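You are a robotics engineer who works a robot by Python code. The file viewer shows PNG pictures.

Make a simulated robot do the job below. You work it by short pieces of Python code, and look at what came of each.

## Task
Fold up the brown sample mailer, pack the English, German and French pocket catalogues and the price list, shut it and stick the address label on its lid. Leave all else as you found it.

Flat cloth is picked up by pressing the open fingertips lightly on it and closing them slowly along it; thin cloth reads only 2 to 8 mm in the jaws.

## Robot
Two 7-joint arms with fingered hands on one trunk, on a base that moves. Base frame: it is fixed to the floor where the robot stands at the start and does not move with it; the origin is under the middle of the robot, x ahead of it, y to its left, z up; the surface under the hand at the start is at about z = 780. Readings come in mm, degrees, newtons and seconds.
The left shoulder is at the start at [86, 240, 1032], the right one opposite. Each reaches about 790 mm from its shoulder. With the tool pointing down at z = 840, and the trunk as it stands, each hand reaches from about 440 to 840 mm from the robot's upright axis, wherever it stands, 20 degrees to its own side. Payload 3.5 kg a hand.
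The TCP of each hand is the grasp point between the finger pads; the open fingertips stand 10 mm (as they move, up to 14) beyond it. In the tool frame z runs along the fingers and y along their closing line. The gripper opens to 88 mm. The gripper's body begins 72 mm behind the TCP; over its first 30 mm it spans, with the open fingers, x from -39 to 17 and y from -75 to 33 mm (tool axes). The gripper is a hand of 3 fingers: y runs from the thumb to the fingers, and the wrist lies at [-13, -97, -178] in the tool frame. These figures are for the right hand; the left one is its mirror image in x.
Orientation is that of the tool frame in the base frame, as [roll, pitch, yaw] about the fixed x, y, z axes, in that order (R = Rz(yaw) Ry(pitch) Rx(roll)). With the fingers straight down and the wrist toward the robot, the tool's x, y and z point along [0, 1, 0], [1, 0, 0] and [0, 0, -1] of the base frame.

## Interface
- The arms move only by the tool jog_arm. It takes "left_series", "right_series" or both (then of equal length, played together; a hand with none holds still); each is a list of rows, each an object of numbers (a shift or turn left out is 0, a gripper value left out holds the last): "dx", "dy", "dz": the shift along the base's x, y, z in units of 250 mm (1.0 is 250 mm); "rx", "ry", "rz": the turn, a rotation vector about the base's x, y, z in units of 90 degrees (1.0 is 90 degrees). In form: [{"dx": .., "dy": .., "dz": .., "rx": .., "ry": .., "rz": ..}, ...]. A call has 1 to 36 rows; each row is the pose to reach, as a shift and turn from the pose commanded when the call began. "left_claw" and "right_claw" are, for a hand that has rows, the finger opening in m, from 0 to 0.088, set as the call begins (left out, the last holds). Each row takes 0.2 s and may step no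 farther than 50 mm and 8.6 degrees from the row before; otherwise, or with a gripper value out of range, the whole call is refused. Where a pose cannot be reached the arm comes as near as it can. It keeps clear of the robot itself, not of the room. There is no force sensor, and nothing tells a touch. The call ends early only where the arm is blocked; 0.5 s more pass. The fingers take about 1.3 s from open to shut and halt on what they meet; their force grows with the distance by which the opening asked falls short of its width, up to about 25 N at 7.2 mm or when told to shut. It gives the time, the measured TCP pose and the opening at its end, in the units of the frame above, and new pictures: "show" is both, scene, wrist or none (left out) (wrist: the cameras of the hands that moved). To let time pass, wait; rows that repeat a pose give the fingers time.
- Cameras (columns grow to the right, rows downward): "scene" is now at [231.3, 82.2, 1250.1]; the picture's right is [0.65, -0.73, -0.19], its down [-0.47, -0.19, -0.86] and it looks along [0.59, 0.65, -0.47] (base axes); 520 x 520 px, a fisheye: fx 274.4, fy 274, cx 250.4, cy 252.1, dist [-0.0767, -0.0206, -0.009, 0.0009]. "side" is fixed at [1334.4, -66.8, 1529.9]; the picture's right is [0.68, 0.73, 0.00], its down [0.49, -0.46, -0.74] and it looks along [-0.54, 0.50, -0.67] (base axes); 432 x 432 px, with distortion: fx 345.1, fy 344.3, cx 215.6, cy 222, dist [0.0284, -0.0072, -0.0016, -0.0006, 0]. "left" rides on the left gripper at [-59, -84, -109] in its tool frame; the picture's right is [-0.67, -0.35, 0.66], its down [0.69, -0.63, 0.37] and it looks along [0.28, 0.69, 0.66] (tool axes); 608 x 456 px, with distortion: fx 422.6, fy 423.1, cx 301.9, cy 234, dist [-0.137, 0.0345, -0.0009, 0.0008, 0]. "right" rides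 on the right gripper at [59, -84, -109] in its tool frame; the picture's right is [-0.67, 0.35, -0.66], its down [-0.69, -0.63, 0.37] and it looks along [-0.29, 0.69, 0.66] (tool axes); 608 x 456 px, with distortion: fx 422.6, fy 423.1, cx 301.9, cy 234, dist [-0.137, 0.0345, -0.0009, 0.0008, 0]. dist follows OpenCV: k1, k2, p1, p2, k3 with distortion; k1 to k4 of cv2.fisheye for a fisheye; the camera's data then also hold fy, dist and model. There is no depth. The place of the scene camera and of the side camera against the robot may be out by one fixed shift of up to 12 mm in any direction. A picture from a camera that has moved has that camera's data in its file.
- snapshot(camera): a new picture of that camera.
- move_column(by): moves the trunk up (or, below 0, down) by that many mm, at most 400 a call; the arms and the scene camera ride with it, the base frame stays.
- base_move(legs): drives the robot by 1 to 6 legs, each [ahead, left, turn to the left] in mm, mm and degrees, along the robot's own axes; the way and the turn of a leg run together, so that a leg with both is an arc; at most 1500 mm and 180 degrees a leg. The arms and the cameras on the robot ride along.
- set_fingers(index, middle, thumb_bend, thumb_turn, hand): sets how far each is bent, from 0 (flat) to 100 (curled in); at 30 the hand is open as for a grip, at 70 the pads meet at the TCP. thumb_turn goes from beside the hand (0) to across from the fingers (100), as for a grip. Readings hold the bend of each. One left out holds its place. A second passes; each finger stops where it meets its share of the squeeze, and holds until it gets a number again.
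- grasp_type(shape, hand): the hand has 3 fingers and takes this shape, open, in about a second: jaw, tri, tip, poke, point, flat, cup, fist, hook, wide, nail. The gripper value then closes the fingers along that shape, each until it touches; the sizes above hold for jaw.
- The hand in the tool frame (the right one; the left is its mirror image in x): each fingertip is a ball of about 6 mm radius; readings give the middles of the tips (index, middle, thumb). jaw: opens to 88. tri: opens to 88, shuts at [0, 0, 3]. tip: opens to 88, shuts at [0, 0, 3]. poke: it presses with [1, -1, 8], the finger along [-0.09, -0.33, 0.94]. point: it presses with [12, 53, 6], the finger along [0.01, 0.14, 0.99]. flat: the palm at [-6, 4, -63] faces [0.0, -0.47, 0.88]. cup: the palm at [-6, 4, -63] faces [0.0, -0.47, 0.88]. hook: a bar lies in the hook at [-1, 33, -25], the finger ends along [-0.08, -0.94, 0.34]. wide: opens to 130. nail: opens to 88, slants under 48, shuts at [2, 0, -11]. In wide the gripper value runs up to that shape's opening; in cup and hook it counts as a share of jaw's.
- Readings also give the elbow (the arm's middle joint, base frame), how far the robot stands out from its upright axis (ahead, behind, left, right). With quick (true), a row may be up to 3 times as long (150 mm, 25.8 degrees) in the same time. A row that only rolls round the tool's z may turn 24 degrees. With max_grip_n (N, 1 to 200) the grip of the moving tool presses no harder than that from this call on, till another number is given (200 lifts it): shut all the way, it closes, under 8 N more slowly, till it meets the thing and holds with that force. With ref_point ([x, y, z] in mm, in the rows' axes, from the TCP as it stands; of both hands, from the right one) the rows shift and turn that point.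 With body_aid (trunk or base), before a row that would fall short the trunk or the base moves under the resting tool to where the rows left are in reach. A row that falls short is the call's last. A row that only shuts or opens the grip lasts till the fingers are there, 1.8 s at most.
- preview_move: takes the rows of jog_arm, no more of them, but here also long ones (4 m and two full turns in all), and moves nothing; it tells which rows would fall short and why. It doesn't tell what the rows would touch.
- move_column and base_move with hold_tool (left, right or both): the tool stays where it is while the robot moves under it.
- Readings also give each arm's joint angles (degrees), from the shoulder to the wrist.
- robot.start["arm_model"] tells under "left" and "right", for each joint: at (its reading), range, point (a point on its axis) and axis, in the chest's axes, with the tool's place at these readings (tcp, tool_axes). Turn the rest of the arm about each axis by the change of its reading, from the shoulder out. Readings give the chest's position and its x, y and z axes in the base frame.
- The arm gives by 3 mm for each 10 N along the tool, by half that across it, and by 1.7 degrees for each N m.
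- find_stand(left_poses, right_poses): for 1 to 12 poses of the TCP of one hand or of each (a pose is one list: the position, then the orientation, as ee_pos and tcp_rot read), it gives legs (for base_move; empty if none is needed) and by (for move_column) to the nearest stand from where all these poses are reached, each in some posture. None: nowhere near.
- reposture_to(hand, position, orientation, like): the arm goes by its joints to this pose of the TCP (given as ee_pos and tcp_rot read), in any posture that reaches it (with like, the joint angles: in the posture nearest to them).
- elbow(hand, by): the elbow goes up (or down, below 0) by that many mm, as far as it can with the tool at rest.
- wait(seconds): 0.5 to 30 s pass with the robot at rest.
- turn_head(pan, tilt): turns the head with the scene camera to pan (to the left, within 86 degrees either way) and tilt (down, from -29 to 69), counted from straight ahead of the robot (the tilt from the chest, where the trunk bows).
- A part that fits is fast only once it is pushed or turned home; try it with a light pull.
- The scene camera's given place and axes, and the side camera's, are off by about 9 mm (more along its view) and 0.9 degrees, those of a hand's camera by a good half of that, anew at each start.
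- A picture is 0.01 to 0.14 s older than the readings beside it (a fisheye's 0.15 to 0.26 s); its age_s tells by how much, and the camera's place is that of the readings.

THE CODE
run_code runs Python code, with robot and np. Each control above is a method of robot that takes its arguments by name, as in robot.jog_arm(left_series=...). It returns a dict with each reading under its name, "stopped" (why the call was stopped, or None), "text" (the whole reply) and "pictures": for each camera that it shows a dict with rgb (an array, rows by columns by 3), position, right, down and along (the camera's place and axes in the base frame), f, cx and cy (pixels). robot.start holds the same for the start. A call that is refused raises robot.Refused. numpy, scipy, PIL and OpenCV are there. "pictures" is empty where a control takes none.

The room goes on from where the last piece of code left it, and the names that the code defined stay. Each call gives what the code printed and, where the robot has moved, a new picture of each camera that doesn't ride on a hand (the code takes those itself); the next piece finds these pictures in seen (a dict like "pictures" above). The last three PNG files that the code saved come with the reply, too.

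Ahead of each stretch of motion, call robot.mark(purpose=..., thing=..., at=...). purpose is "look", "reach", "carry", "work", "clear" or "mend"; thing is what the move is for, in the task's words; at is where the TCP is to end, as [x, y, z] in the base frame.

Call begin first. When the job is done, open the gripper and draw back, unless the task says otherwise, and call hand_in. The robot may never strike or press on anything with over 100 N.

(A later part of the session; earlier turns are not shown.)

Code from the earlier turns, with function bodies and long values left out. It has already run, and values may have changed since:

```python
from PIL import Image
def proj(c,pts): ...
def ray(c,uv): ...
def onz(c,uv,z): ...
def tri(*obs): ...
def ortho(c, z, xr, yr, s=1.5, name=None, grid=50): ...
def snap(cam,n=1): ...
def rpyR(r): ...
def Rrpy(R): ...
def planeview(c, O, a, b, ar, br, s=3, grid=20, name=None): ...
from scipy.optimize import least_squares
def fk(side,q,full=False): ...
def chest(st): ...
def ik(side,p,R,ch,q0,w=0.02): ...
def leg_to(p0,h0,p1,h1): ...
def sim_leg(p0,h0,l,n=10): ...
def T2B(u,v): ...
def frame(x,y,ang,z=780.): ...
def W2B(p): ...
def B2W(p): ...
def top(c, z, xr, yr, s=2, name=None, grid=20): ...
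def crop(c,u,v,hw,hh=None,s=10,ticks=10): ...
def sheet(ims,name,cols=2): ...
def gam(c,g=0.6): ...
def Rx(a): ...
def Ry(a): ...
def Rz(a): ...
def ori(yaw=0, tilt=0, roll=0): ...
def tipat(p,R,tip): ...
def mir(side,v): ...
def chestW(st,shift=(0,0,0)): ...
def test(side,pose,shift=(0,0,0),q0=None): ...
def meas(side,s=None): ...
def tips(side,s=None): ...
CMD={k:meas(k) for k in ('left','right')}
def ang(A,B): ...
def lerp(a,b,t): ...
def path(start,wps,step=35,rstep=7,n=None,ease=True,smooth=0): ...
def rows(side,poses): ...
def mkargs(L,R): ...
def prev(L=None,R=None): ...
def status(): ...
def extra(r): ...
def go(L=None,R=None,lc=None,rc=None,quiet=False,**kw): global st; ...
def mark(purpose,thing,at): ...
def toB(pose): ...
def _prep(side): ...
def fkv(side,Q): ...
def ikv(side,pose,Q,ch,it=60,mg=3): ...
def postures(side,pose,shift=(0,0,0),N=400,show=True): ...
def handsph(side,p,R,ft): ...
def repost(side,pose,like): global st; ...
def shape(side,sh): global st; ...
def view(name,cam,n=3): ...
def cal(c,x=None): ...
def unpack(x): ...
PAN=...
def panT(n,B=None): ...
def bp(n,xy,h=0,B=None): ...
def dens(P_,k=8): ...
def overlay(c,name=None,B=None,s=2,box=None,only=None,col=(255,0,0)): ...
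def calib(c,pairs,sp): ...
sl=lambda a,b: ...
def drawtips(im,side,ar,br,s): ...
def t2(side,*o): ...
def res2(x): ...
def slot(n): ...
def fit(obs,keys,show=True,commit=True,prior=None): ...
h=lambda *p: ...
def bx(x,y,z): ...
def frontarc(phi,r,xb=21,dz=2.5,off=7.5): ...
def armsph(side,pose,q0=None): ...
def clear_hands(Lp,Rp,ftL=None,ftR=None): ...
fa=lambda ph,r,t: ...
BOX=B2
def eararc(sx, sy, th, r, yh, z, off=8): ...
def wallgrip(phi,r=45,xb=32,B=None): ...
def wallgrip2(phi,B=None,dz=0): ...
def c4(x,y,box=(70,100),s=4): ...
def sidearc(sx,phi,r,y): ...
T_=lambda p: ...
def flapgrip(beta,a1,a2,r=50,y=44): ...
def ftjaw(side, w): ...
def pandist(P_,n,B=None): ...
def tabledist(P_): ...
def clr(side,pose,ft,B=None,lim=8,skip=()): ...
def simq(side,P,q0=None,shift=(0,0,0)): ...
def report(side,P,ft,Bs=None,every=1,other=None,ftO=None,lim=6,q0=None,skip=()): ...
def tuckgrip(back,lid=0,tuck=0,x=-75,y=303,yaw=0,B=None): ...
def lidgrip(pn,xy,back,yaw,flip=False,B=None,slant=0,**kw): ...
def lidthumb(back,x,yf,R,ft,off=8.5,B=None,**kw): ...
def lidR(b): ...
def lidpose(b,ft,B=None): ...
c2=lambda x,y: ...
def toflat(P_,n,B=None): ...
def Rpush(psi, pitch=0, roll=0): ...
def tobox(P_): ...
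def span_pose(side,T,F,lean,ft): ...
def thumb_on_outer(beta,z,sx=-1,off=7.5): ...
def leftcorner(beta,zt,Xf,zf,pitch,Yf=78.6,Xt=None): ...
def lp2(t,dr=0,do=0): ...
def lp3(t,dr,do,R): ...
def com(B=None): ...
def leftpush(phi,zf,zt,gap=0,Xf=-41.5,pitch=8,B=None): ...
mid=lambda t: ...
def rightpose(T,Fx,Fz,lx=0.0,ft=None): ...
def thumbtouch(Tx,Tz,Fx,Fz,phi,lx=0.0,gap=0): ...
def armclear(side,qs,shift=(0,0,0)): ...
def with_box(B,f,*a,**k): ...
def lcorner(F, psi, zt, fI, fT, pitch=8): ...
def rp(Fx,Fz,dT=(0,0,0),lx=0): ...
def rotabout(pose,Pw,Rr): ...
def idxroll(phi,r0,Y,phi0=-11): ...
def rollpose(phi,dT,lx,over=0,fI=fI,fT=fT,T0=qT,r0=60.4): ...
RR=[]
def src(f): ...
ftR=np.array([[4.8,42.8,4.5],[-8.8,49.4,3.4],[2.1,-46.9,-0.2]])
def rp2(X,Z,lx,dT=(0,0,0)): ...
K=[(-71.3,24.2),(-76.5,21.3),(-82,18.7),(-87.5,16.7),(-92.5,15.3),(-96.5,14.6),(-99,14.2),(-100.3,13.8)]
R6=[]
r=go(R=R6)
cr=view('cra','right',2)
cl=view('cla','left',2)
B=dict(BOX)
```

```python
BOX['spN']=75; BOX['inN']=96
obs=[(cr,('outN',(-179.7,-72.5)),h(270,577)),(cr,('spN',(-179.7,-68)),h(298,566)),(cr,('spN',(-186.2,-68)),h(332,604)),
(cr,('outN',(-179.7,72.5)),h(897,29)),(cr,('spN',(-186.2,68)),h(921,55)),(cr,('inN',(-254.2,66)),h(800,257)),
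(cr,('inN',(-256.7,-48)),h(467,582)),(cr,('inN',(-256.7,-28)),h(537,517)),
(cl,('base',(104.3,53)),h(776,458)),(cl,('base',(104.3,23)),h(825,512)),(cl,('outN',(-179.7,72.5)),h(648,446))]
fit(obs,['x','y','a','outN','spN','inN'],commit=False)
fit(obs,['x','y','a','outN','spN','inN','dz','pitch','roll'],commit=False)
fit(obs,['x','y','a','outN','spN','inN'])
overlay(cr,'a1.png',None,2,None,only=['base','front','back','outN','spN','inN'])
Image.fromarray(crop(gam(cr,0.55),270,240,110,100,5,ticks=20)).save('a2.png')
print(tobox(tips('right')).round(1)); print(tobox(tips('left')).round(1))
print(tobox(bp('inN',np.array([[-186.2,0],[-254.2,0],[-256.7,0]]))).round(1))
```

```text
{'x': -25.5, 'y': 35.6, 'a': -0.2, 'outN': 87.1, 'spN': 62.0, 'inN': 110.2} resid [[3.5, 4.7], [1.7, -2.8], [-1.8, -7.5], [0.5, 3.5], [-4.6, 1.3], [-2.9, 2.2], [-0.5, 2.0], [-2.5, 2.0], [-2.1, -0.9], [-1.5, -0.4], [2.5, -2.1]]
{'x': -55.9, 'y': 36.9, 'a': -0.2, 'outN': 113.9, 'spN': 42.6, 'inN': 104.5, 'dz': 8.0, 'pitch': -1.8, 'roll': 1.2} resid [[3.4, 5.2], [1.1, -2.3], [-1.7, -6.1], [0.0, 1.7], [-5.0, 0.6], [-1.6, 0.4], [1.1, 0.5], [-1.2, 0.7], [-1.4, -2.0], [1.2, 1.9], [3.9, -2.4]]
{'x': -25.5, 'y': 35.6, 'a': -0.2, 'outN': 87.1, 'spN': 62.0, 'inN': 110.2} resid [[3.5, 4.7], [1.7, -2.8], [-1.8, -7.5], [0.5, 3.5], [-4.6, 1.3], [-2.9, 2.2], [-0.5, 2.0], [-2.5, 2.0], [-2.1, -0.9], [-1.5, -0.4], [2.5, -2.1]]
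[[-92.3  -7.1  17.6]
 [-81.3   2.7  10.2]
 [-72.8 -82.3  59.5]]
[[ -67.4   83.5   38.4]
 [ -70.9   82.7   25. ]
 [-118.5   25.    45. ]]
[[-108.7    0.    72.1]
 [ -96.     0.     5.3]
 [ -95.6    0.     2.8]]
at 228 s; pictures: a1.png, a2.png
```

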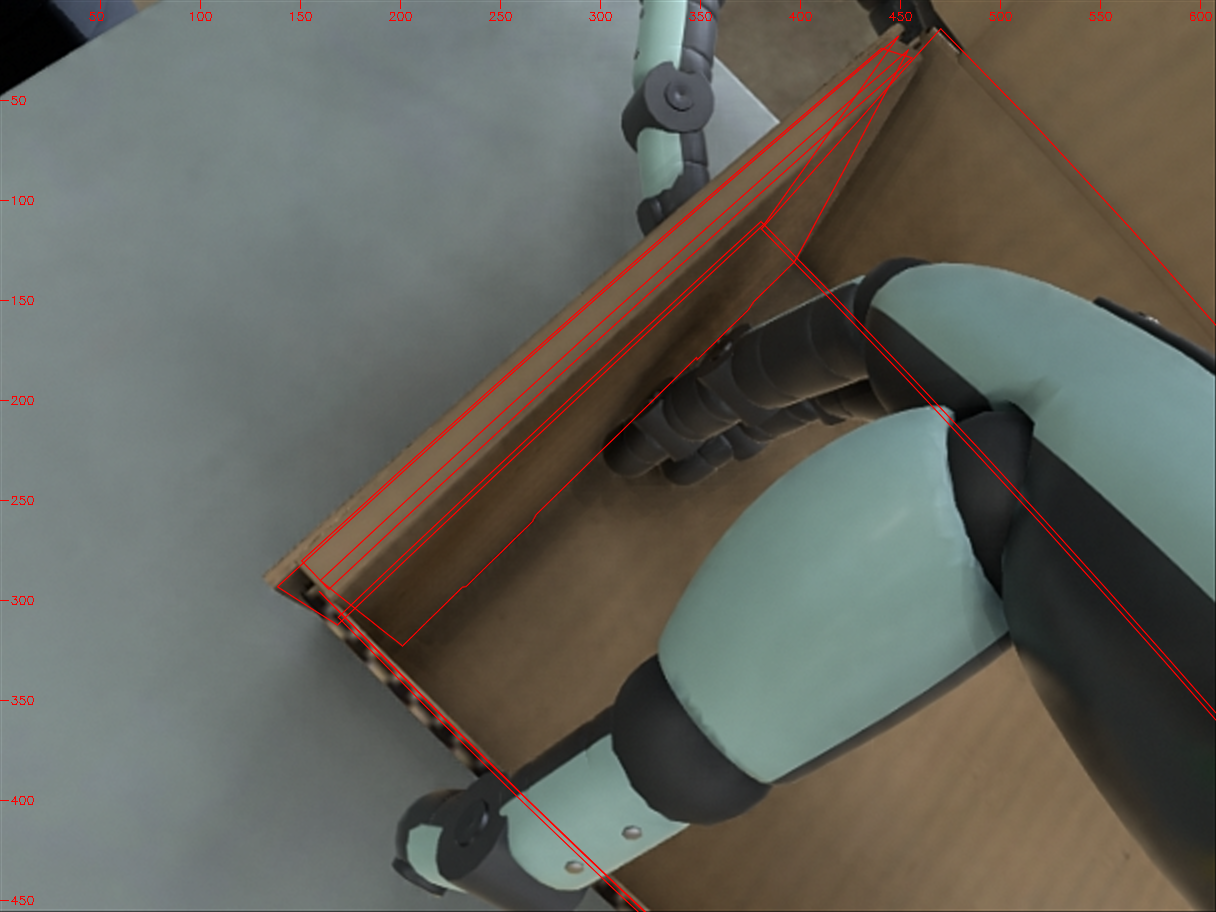

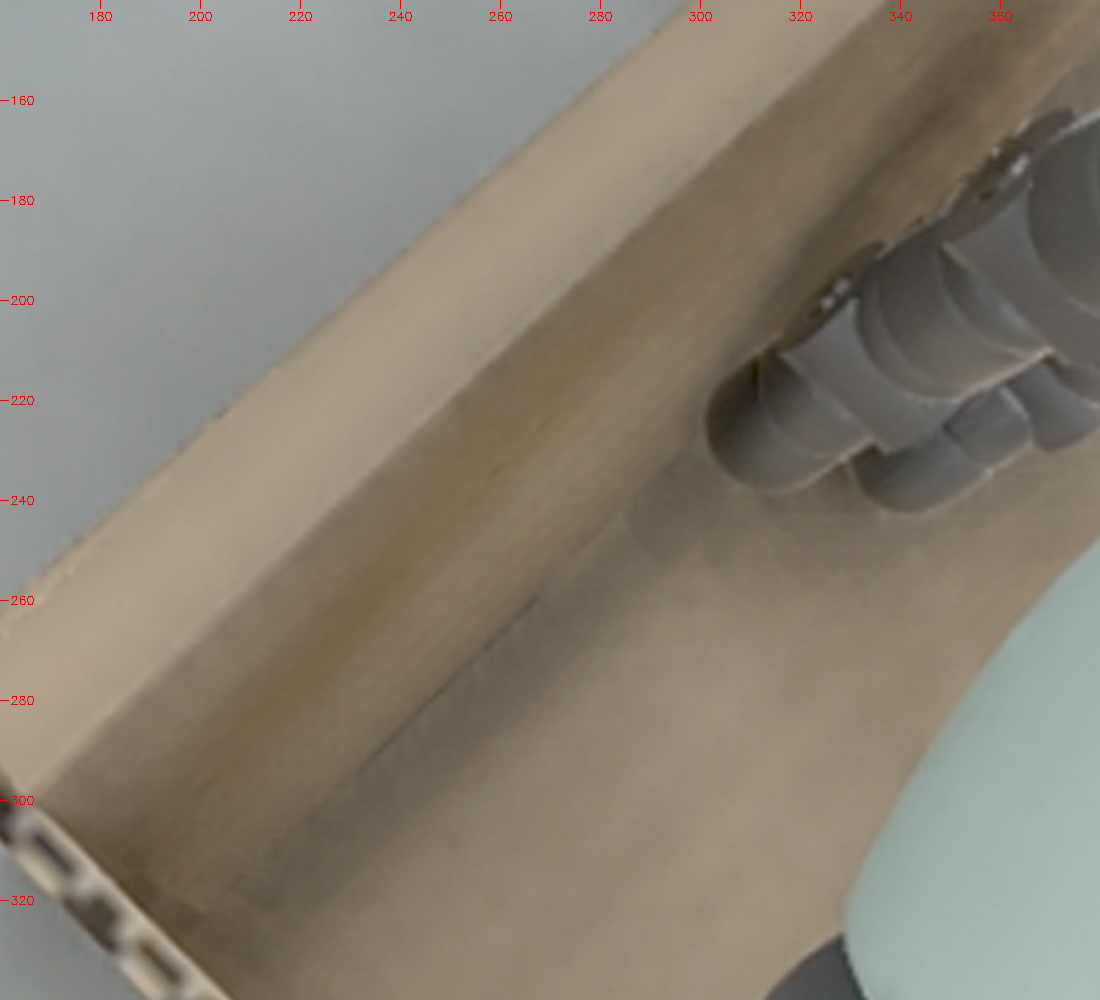

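```python
p0,R0=CMD['right']
Tw=p0+R0@ftR[2]; Iw=p0+R0@ftR[0]
print(tobox(Tw).round(1),tobox(Iw).round(1))
def yawabout(pose,Pw,deg): return rotabout(pose,Pw,Rz(deg))
R7=[]
for t in (0,0,0.25,0.5,0.75,1,1):
    p=yawabout(CMD['right'],Tw,2.5*t); p=(p[0]+np.array([-3.7*t,0,-0.5*t]),p[1]); R7.append(p)
print(tobox(R7[-1][0]+ftR@R7[-1][1].T).round(1))
L7=[(CMD['left'][0]+np.array([1.5*t,0,0]),CMD['left'][1]) for t in (0.3,0.6,1,1,1,1,1)]
for n in ('left','right'): print([ (round(j['range'][0]),round(j['range'][1])) for j in robot.start['arm_model'][n]['joints']] if 'joints' in robot.start['arm_model'][n] else robot.start['arm_model'][n].keys())
prev(L=L7,R=R7)
```

```text
[-73.5 -79.7  56.9] [-96.3  -4.2  13.8]
[[-103.3   -5.3   13.3]
 [ -91.8    2.8    7.5]
 [ -77.2  -79.7   56.4]]
dict_keys(['at', 'range', 'point', 'axis', 'slides', 'tcp', 'tool_axes'])
dict_keys(['at', 'range', 'point', 'axis', 'slides', 'tcp', 'tool_axes'])
every row is in reach
left fingertips at the last pose, as now bent (base frame): [[885.0, 806.0, 821.0], [884.0, 809.0, 806.0], [817.0, 836.0, 829.0]]
right fingertips at the last pose, as now bent (base frame): [[788.0, 815.0, 797.0], [801.0, 807.0, 790.0], [727.0, 768.0, 838.0]]
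at 231 s; pictures: scene, side
```

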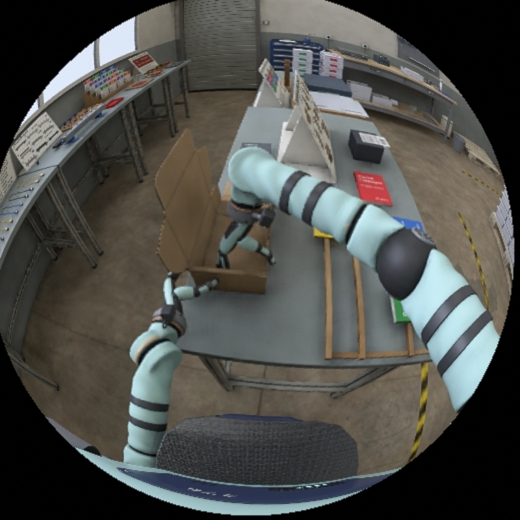

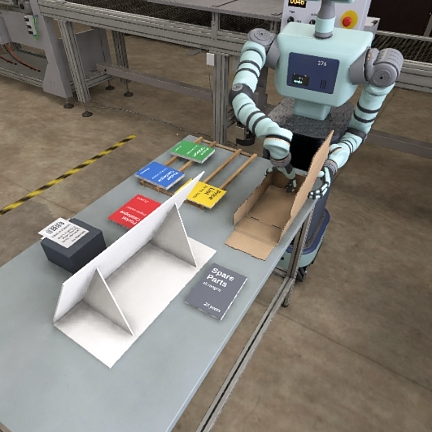

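```python
mark('work','inner side wall of the mailer',R7[-1][0])
r=go(L=L7,R=R7,lc=56)
print(r['stopped'])
cr=view('cra','right',2); cl=view('cla','left',2); c5=view('c5a','scene',1); c3=view('c3a','side',1)
Image.fromarray(crop(gam(cr,0.7),304,228,304,228,2,ticks=50)).save('a1.png')
Image.fromarray(crop(gam(cl,0.7),304,228,304,228,2,ticks=50)).save('a2.png')
Image.fromarray(crop(gam(cr,0.55),270,240,110,100,5,ticks=20)).save('a3.png')
```

```text
>> left joints allow a turn about the tool's z of: [280.0, -20.0]
  >> right joints allow a turn about the tool's z of: [140.0, -10.0]
left tcp [-121.6   92.7  822.4] off [-4.2 -1.5  1.1] ang 0.6 w 60.5 q [ -8.  -1. -12. 121.  -2. -30. 106.] elbow [-601.  167.  816.]
    tips [[-96.4, 117.3, 820.0], [-99.7, 117.1, 807.0], [-145.9, 60.9, 828.0]] tool [[-4.2, 34.9, 2.9], [9.2, 34.9, 2.5], [1.2, -40.4, 2.0]] [43.0, 43.0, 41.0, 100.0]
right tcp [-109.1   -3.5  818. ] off [ 3.7 -0.3  0.8] ang 1.3 w 74.4 q [  83.    8.  -60.   50.  120. -112.   -3.] elbow [-226. -226. 1032.]
    tips [[-122.4, 28.3, 798.4], [-112.5, 38.8, 791.0], [-99.4, -44.8, 838.5]] tool [[3.8, 39.3, 3.9], [-8.8, 49.4, 3.4], [1.0, -47.2, 0.6]] [39.0, 30.0, 38.0, 97.0]
None
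at 234 s; pictures: scene, side, a1.png, a2.png, a3.png
```

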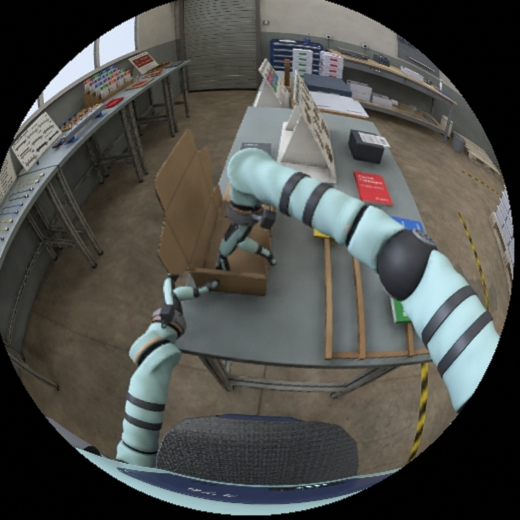

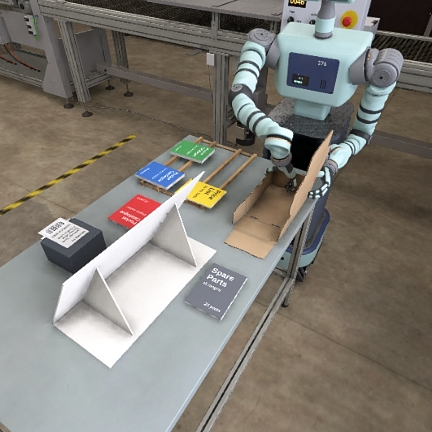

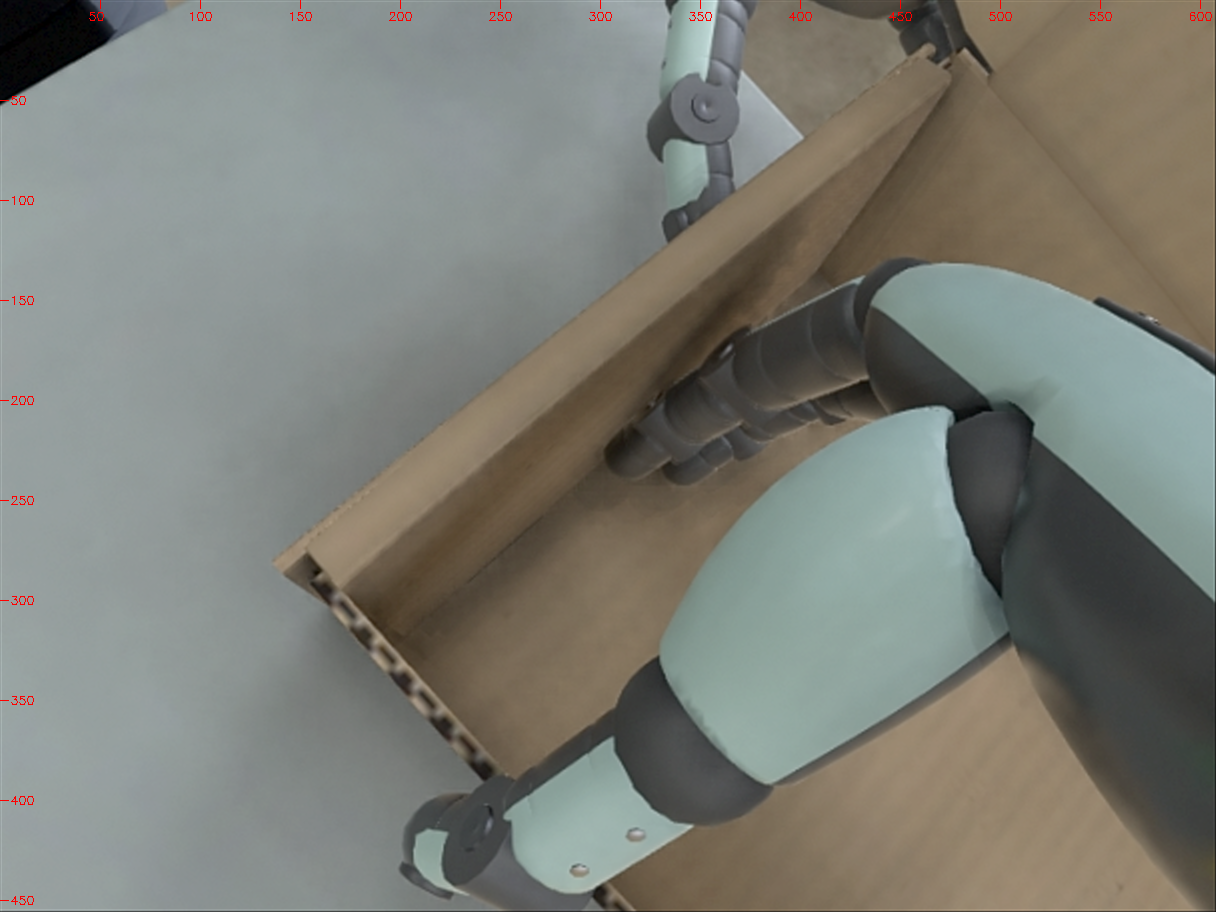

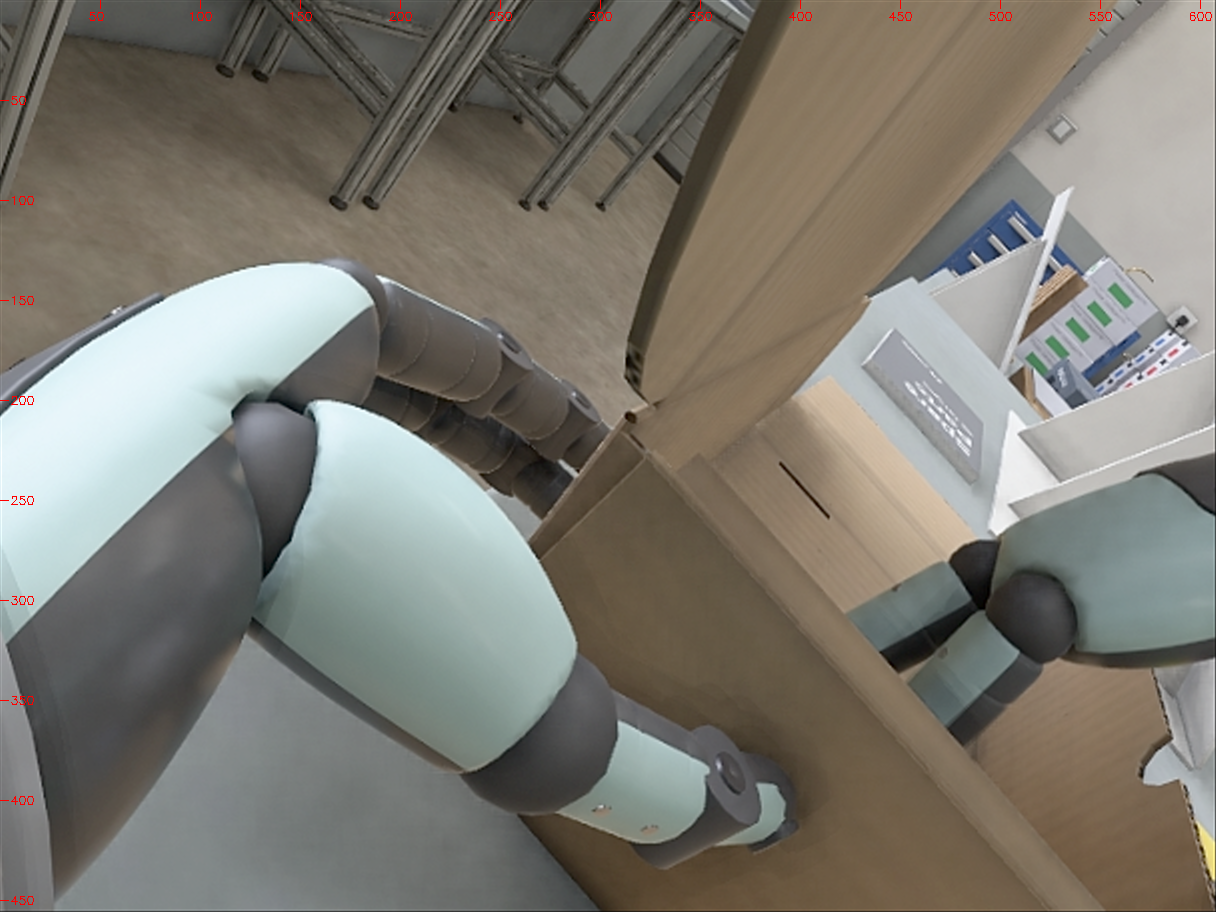

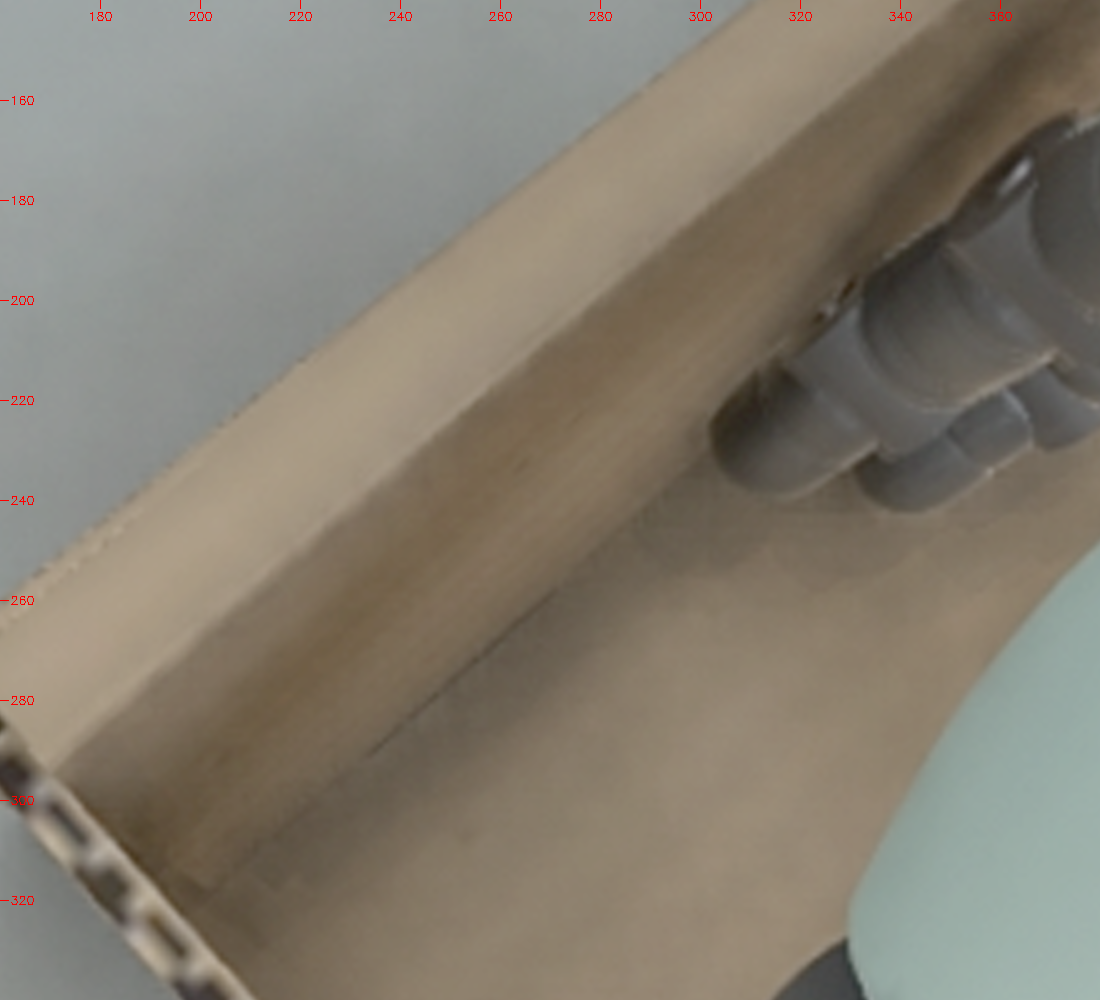

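```python
def bpz(pn,xy,dz): return bp(pn,xy,dz)
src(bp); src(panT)
Image.fromarray(crop(gam(cr,0.6),165,295,45,40,12,ticks=10)).save('a1.png')
Image.fromarray(crop(gam(cr,0.6),450,80,70,70,8,ticks=10)).save('a2.png')
Image.fromarray(crop(gam(cl,0.6),330,225,70,60,8,ticks=10)).save('a3.png')
```

```text
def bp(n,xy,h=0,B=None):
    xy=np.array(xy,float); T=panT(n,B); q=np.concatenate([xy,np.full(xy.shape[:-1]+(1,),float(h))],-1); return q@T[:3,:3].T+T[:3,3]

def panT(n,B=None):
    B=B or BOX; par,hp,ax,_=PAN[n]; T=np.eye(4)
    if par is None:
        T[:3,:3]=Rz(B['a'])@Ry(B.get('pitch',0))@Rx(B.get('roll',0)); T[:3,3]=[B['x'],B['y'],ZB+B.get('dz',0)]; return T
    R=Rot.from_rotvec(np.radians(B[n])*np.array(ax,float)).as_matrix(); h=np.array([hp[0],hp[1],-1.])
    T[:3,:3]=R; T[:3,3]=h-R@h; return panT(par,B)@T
at 234 s; pictures: a1.png, a2.png, a3.png
```

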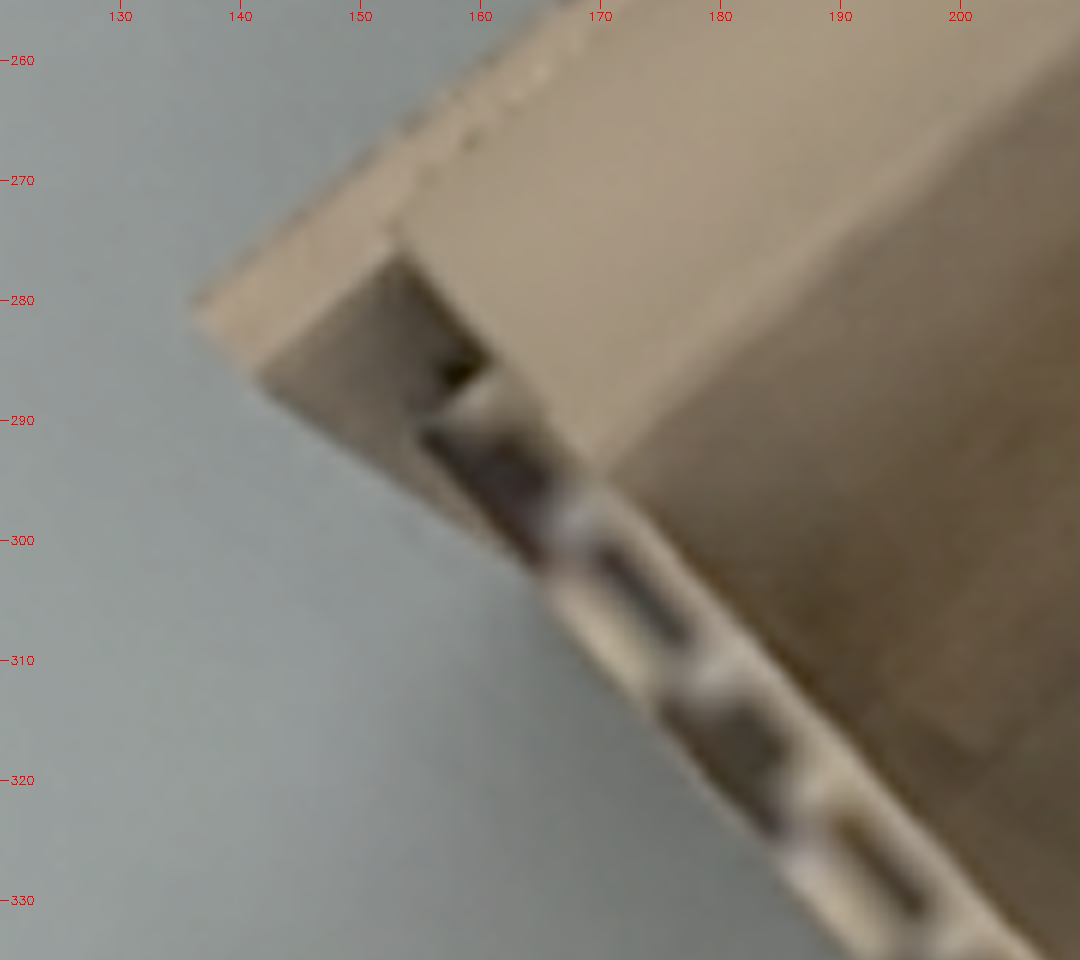

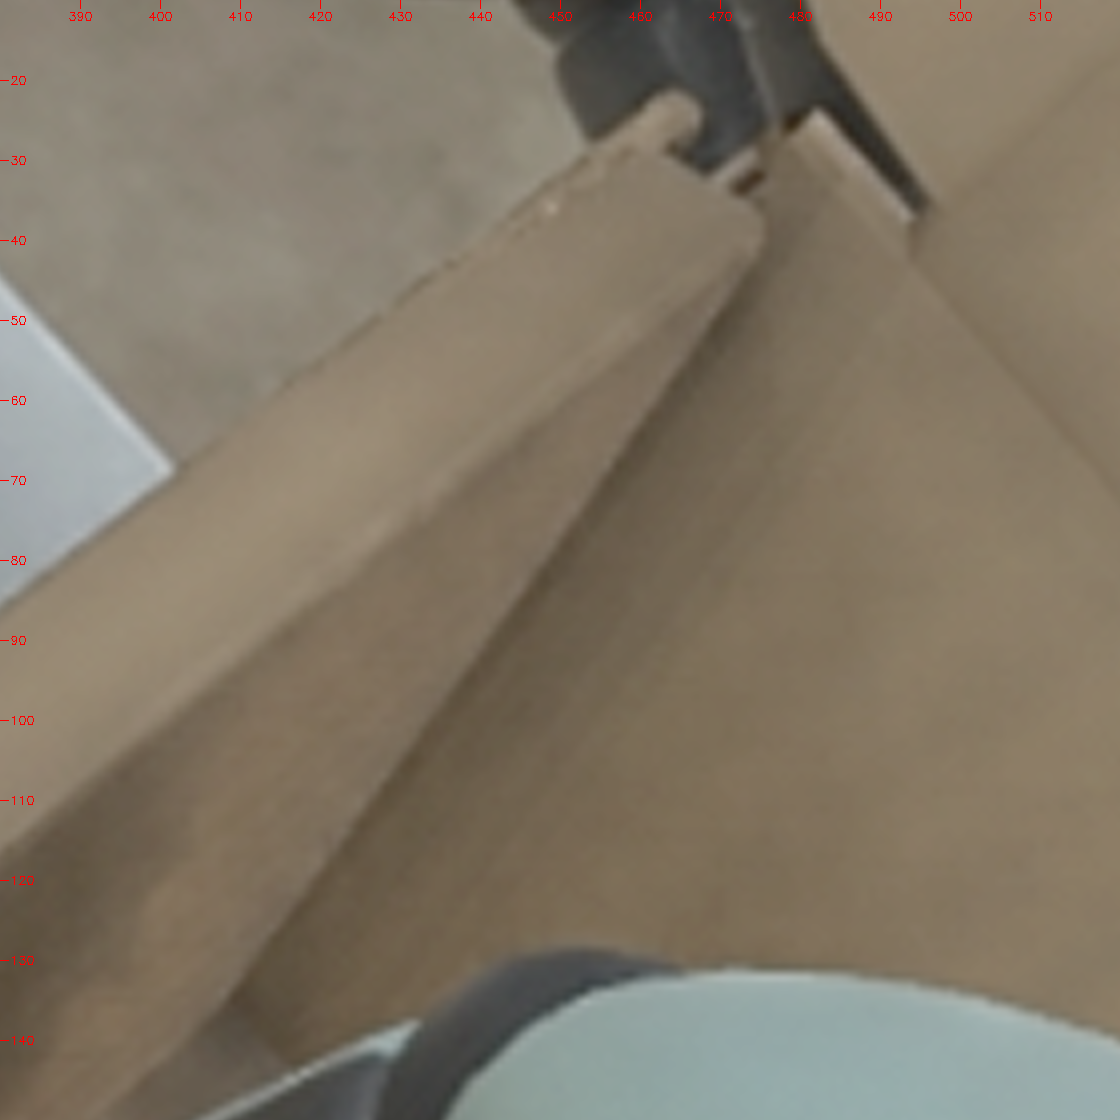

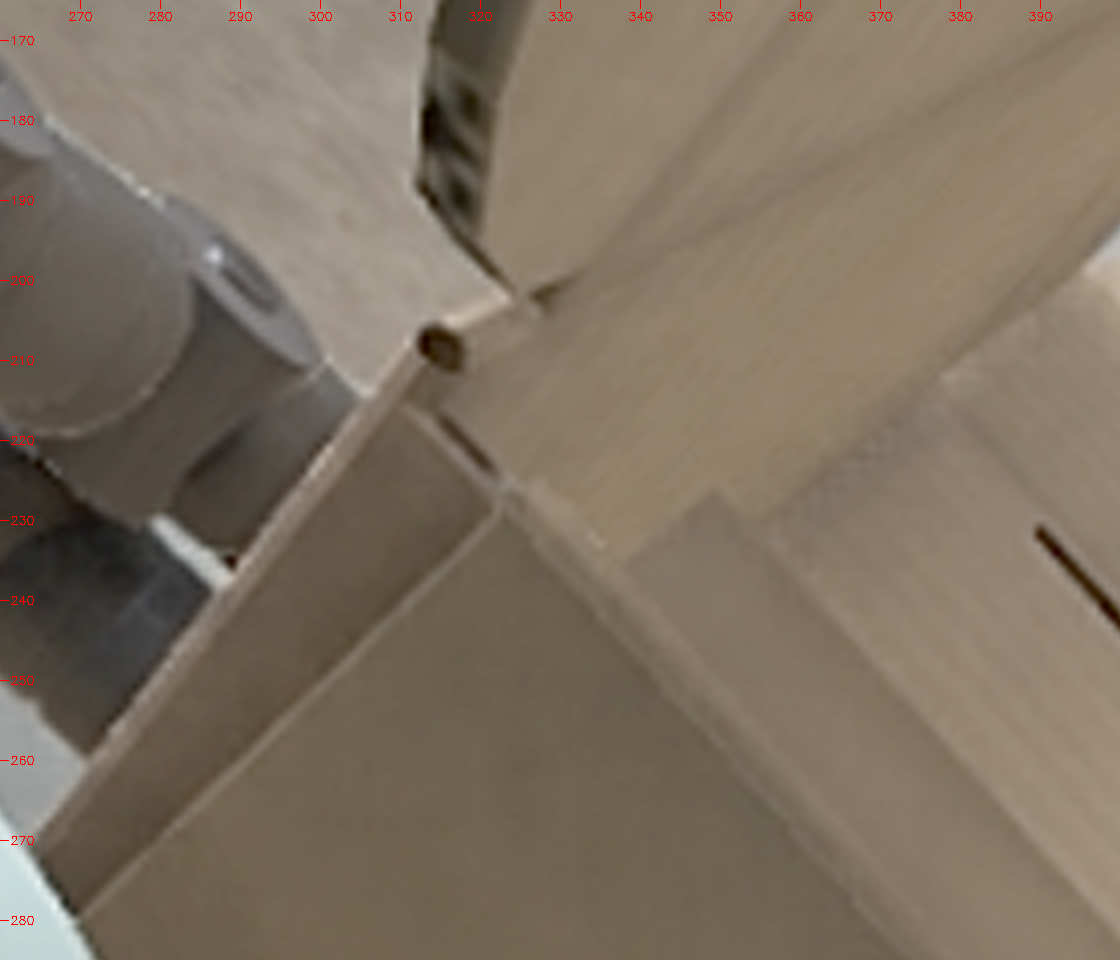

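```python
def fit2(obs,keys,lines=(),tipc=(),commit=True,w0=0.01,show=True):
    """obs: (cam,(panel,xy,h),uv); lines: (cam,(panel,xy0,xy1,h),uv); tipc: (tipW,panel,dist,weight) signed distance from the inner surface"""
    def f(x):
        B=dict(BOX); B.update(zip(keys,x)); o=[]
        for c,(pn,xy,hh),uv in obs: o+=list(proj(cal(c),W2B(bp(pn,xy,hh,B)))-np.array(uv))
        for c,(pn,a,b,hh),uv in lines:
            P=proj(cal(c),W2B(bp(pn,np.linspace(a,b,60),hh,B))); d=np.linalg.norm(P-uv,axis=1); i=min(d.argmin(),58)
            t=P[i+1]-P[i]; t/=np.linalg.norm(t); e=np.array(uv)-P[i]; o.append(t[0]*e[1]-t[1]*e[0])
        for tw,pn,dd,w in tipc:
            T=panT(pn,B); o.append(w*((T[:3,:3].T@(tw-T[:3,3]))[2]-dd))
        return np.r_[o,(x-np.array([BOX[k] for k in keys]))*w0]
    s=least_squares(f,np.array([BOX[k] for k in keys],float))
    B=dict(BOX); B.update(zip(keys,map(float,s.x)))
    if commit: BOX.update(B)
    n=2*len(obs)
    if show: print({k:round(float(v),1) for k,v in zip(keys,s.x)},'resid',s.fun[:n].reshape(-1,2).round(1).tolist(),s.fun[n:-len(keys)].round(1).tolist())
    return B
obs=[(cr,('outN',(-179.7,-72.5),-1),(139,284)),(cr,('spN',(-186.2,-68),-1.5),(170,294)),(cr,('front',(-108.2,-140.5),-1),(158,288)),
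(cr,('outN',(-179.7,72.5),-1),(465,24)),(cr,('spN',(-186.2,68),-1.5),(474,39)),(cr,('back',(-108.2,141.3),-1),(481,25)),(cr,('back',(-99.5,141.3),-1),(494.5,38)),
(cr,('inN',(-254.2,-66),-2),(202,318)),(cr,('inN',(-256.7,-48),-2),(234,291)),(cr,('inN',(-256.7,-28),-2),(270,259)),
(cl,('back',(-108.2,141.3),-1),(315,208)),(cl,('outN',(-179.7,72.5),-1.5),(323,227)),(cl,('spN',(-186.2,68),-2),(349,226.5)),
(cl,('base',(104.3,53),0),(390,231)),(cl,('base',(104.3,23),0),(414.5,259))]
lines=[(cr,('base',(-108,70.3),(108,70.3),0),(409,135)),(cr,('base',(-108,70.3),(108,70.3),0),(418,144)),(cl,('outN',(-109.7,-72.5),(-109.7,72.5),-2),h(560,860)),(cl,('outN',(-109.7,-72.5),(-109.7,72.5),-2),h(600,908))]
TR=tips('right'); TL=tips('left')
tipc=[(TR[0],'inN',-8,1.0),(TL[2],'outN',-8.5,1.0)]
Bf=fit2(obs,['x','y','a','outN','spN','inN','front','back'],lines,tipc,commit=False)
Bf2=fit2(obs,['x','y','a','outN','spN','inN','front','back','pitch','roll','dz'],lines,tipc,commit=False)
for B_ in (Bf,Bf2):
    T=np.linalg.inv(panT('base',B_))
    print((bp('inN',np.array([[-186.2,0],[-254.2,0],[-256.7,0]]),-1,B_)@T[:3,:3].T+T[:3,3]).round(1).tolist())
print(PAN['ebN'][3],PAN['efN'][3])
```

```text
{'x': -29.9, 'y': 35.2, 'a': -0.7, 'outN': 88.7, 'spN': 86.3, 'inN': 87.5, 'front': 91.7, 'back': 84.3} resid [[-0.5, 1.4], [-2.0, -1.8], [-1.6, -1.9], [-2.9, 1.5], [-5.1, 2.4], [-5.9, 0.5], [-4.1, 4.2], [-1.7, 1.7], [-1.1, 0.7], [-3.0, 2.2], [0.4, -7.6], [1.9, -9.6], [-1.3, -6.6], [-2.9, -3.5], [-2.0, -3.6]] [-3.3, -4.0, -2.3, -3.4, 1.7, 1.9]
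{'x': -29.6, 'y': 36.1, 'a': -1.1, 'outN': 88.6, 'spN': 82.6, 'inN': 91.2, 'front': 91.9, 'back': 83.8, 'pitch': -0.3, 'roll': 1.6, 'dz': -1.9} resid [[-0.6, 2.0], [-3.8, -1.5], [-1.1, -1.4], [-3.6, 3.3], [-5.7, 3.6], [-5.2, 1.9], [-3.4, 5.5], [0.6, -0.8], [0.8, -1.0], [-1.4, 1.2], [0.0, -7.7], [2.2, -7.8], [-0.3, -5.2], [-2.7, -3.9], [-2.7, -3.4]] [-1.5, -2.3, -0.3, -0.7, 1.5, 1.8]
[[-104.8, 0.0, 69.5], [-95.9, 0.0, 2.1], [-95.6, -0.0, -0.4]]
[[-105.0, 0.0, 70.0], [-96.0, 0.0, 2.6], [-95.7, -0.0, 0.1]]
[(-108.2, 74.5), (-171, 74.5), (-174.7, 78), (-174.7, 124), (-150, 137), (-108.2, 139.5)] [(-108.2, -74.5), (-171, -74.5), (-174.7, -78), (-174.7, -124), (-150, -137), (-108.2, -139.5)]
at 234 s; pictures: none, as the robot has not moved
```

```python
BOX.update(Bf)
R8=[(CMD['right'][0]+np.array([-6*t,0,2.0*min(1,2*t)]),CMD['right'][1]) for t in (0.25,0.5,0.75,1,1)]
L8=[(CMD['left'][0]+np.array([3*t,-0.5*t,0]),CMD['left'][1]) for t in (0.25,0.5,0.75,1,1)]
mark('work','inner side wall of the mailer',R8[-1][0])
r=go(L=L8,R=R8,lc=52)
print(r['stopped'])
cr=view('cra','right',2); cl=view('cla','left',2); c5=view('c5a','scene',1); c3=view('c3a','side',1)
Image.fromarray(crop(gam(cr,0.7),304,228,304,228,2,ticks=50)).save('a1.png')
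Image.fromarray(crop(gam(cl,0.7),304,228,304,228,2,ticks=50)).save('a2.png')
Image.fromarray(crop(gam(cr,0.55),270,240,110,100,5,ticks=20)).save('a3.png')
```

```text
>> left joints allow a turn about the tool's z of: [280.0, -30.0]
  >> right joints allow a turn about the tool's z of: [140.0, -20.0]
left tcp [-120.3   94.   822.4] off [-5.8  0.2  1.1] ang 1.1 w 64.3 q [ -7.   1. -13. 120.  -4. -31. 111.] elbow [-603.  185.  816.]
    tips [[-95.3, 116.3, 819.7], [-98.2, 118.1, 807.0], [-147.1, 60.5, 826.5]] tool [[-3.8, 33.1, 4.0], [9.2, 34.9, 2.5], [3.2, -42.9, 1.8]] [44.0, 43.0, 40.0, 100.0]
right tcp [-112.9   -5.7  819.9] off [ 5.9 -2.5  0.7] ang 2.0 w 74.9 q [  82.    9.  -60.   53.  119. -111.   -1.] elbow [-226. -232. 1029.]
    tips [[-126.6, 26.7, 799.8], [-115.7, 36.5, 792.7], [-103.8, -47.1, 840.7]] tool [[4.5, 40.1, 3.9], [-8.8, 49.4, 3.4], [1.0, -47.2, 0.6]] [38.0, 30.0, 38.0, 97.0]
None
at 236 s; pictures: scene, side, a1.png, a2.png, a3.png
```

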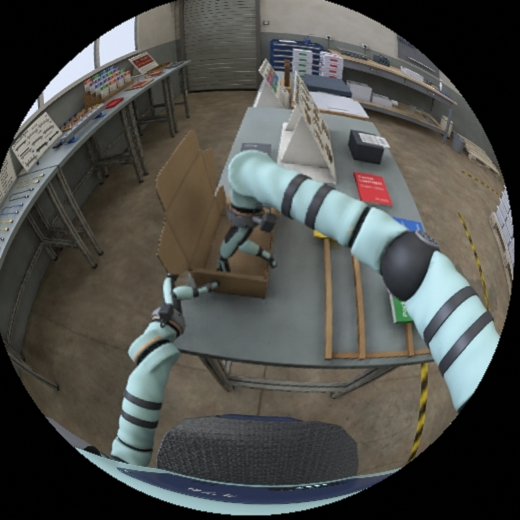

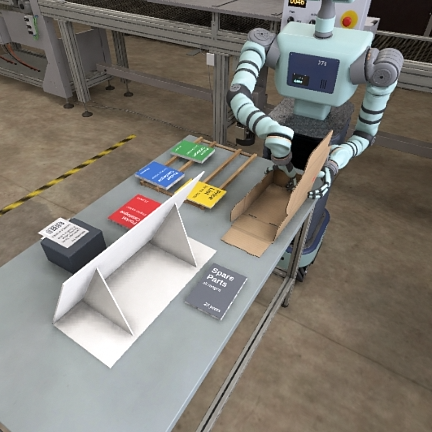

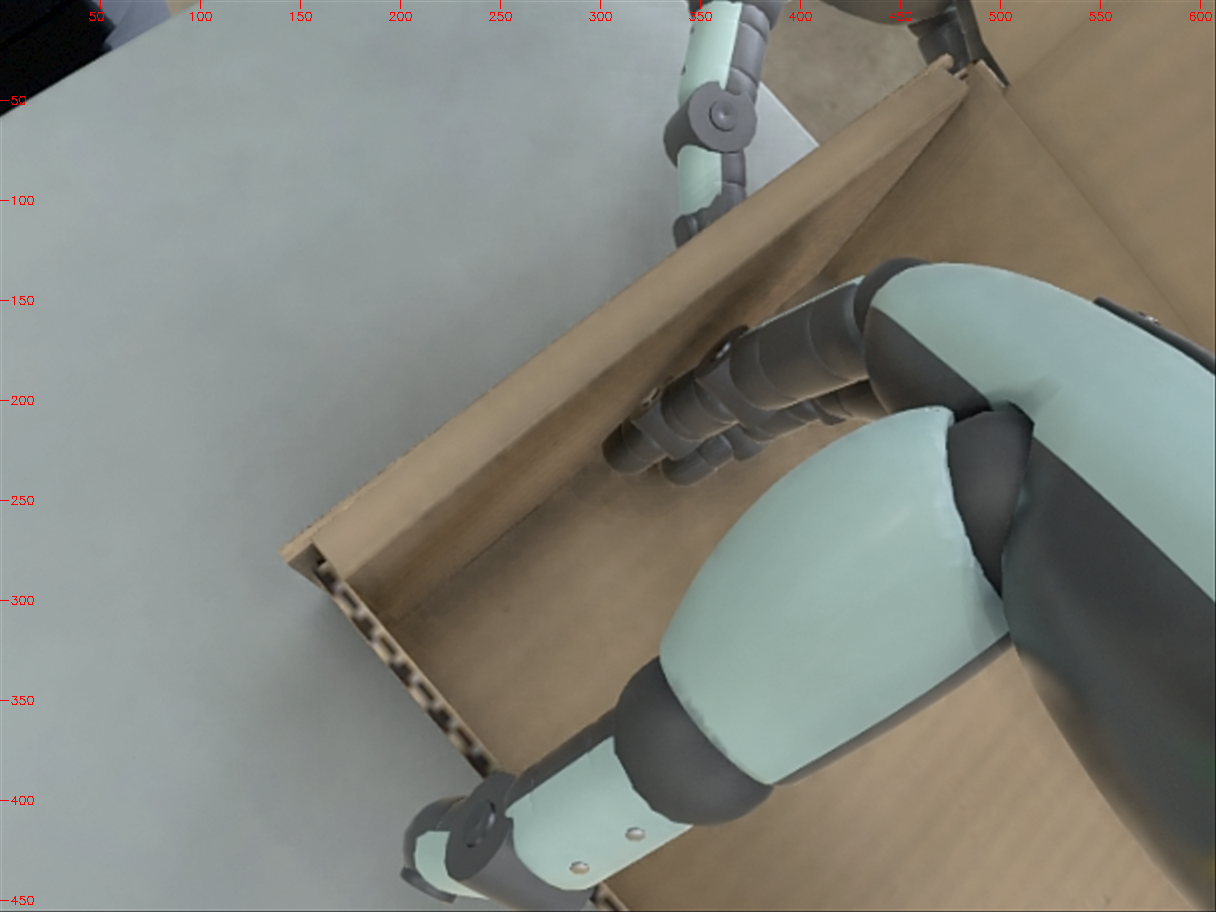

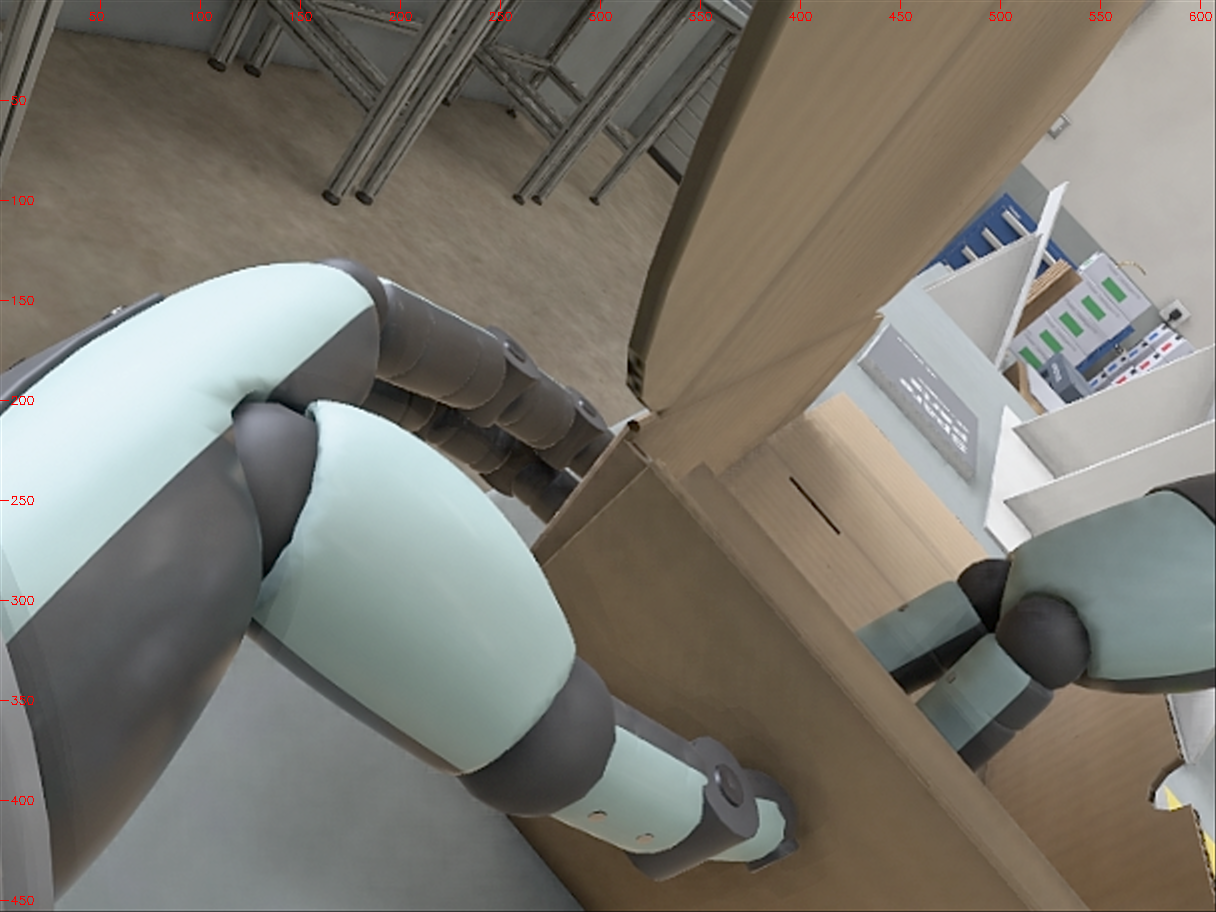

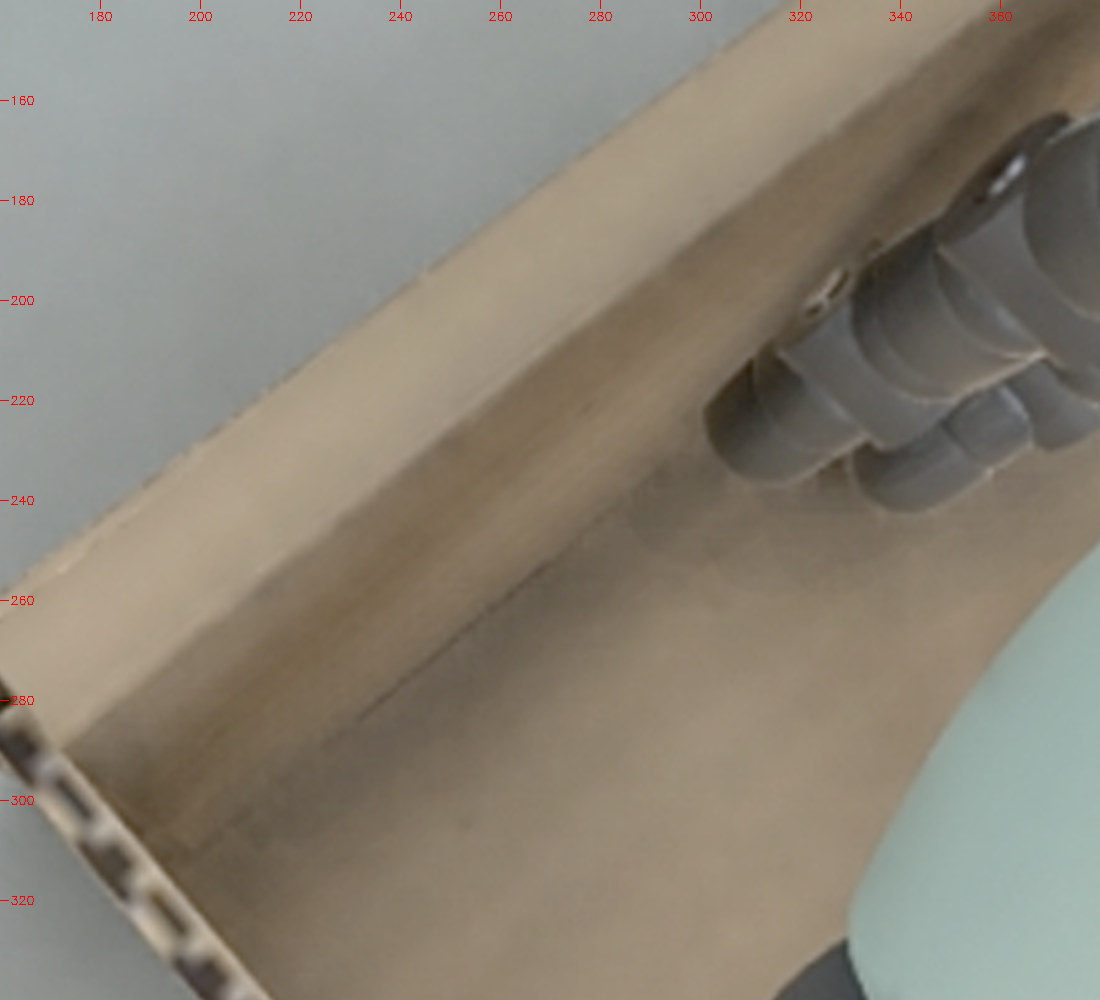

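```python
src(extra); print(r['text'][-700:])
Image.fromarray(crop(gam(cr,0.6),185,290,55,45,10,ticks=10)).save('a1.png')
Image.fromarray(crop(gam(cr,0.6),450,85,70,70,8,ticks=10)).save('a2.png')
Image.fromarray(crop(gam(cl,0.6),360,235,70,60,8,ticks=10)).save('a3.png')
```

```text
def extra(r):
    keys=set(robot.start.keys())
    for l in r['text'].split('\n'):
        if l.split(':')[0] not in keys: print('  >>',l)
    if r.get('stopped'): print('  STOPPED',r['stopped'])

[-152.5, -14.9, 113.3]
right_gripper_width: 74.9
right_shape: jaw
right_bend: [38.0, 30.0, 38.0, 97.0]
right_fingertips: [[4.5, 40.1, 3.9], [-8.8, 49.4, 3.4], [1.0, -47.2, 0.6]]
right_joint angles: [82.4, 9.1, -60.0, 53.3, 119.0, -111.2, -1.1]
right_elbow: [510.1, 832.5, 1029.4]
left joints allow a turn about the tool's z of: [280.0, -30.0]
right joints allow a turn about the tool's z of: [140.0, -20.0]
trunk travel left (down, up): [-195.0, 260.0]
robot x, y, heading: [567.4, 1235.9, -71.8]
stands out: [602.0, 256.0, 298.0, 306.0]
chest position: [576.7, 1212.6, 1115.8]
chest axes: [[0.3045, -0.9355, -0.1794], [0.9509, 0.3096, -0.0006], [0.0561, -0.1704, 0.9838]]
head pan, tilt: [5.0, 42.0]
at 236 s; pictures: a1.png, a2.png, a3.png
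```

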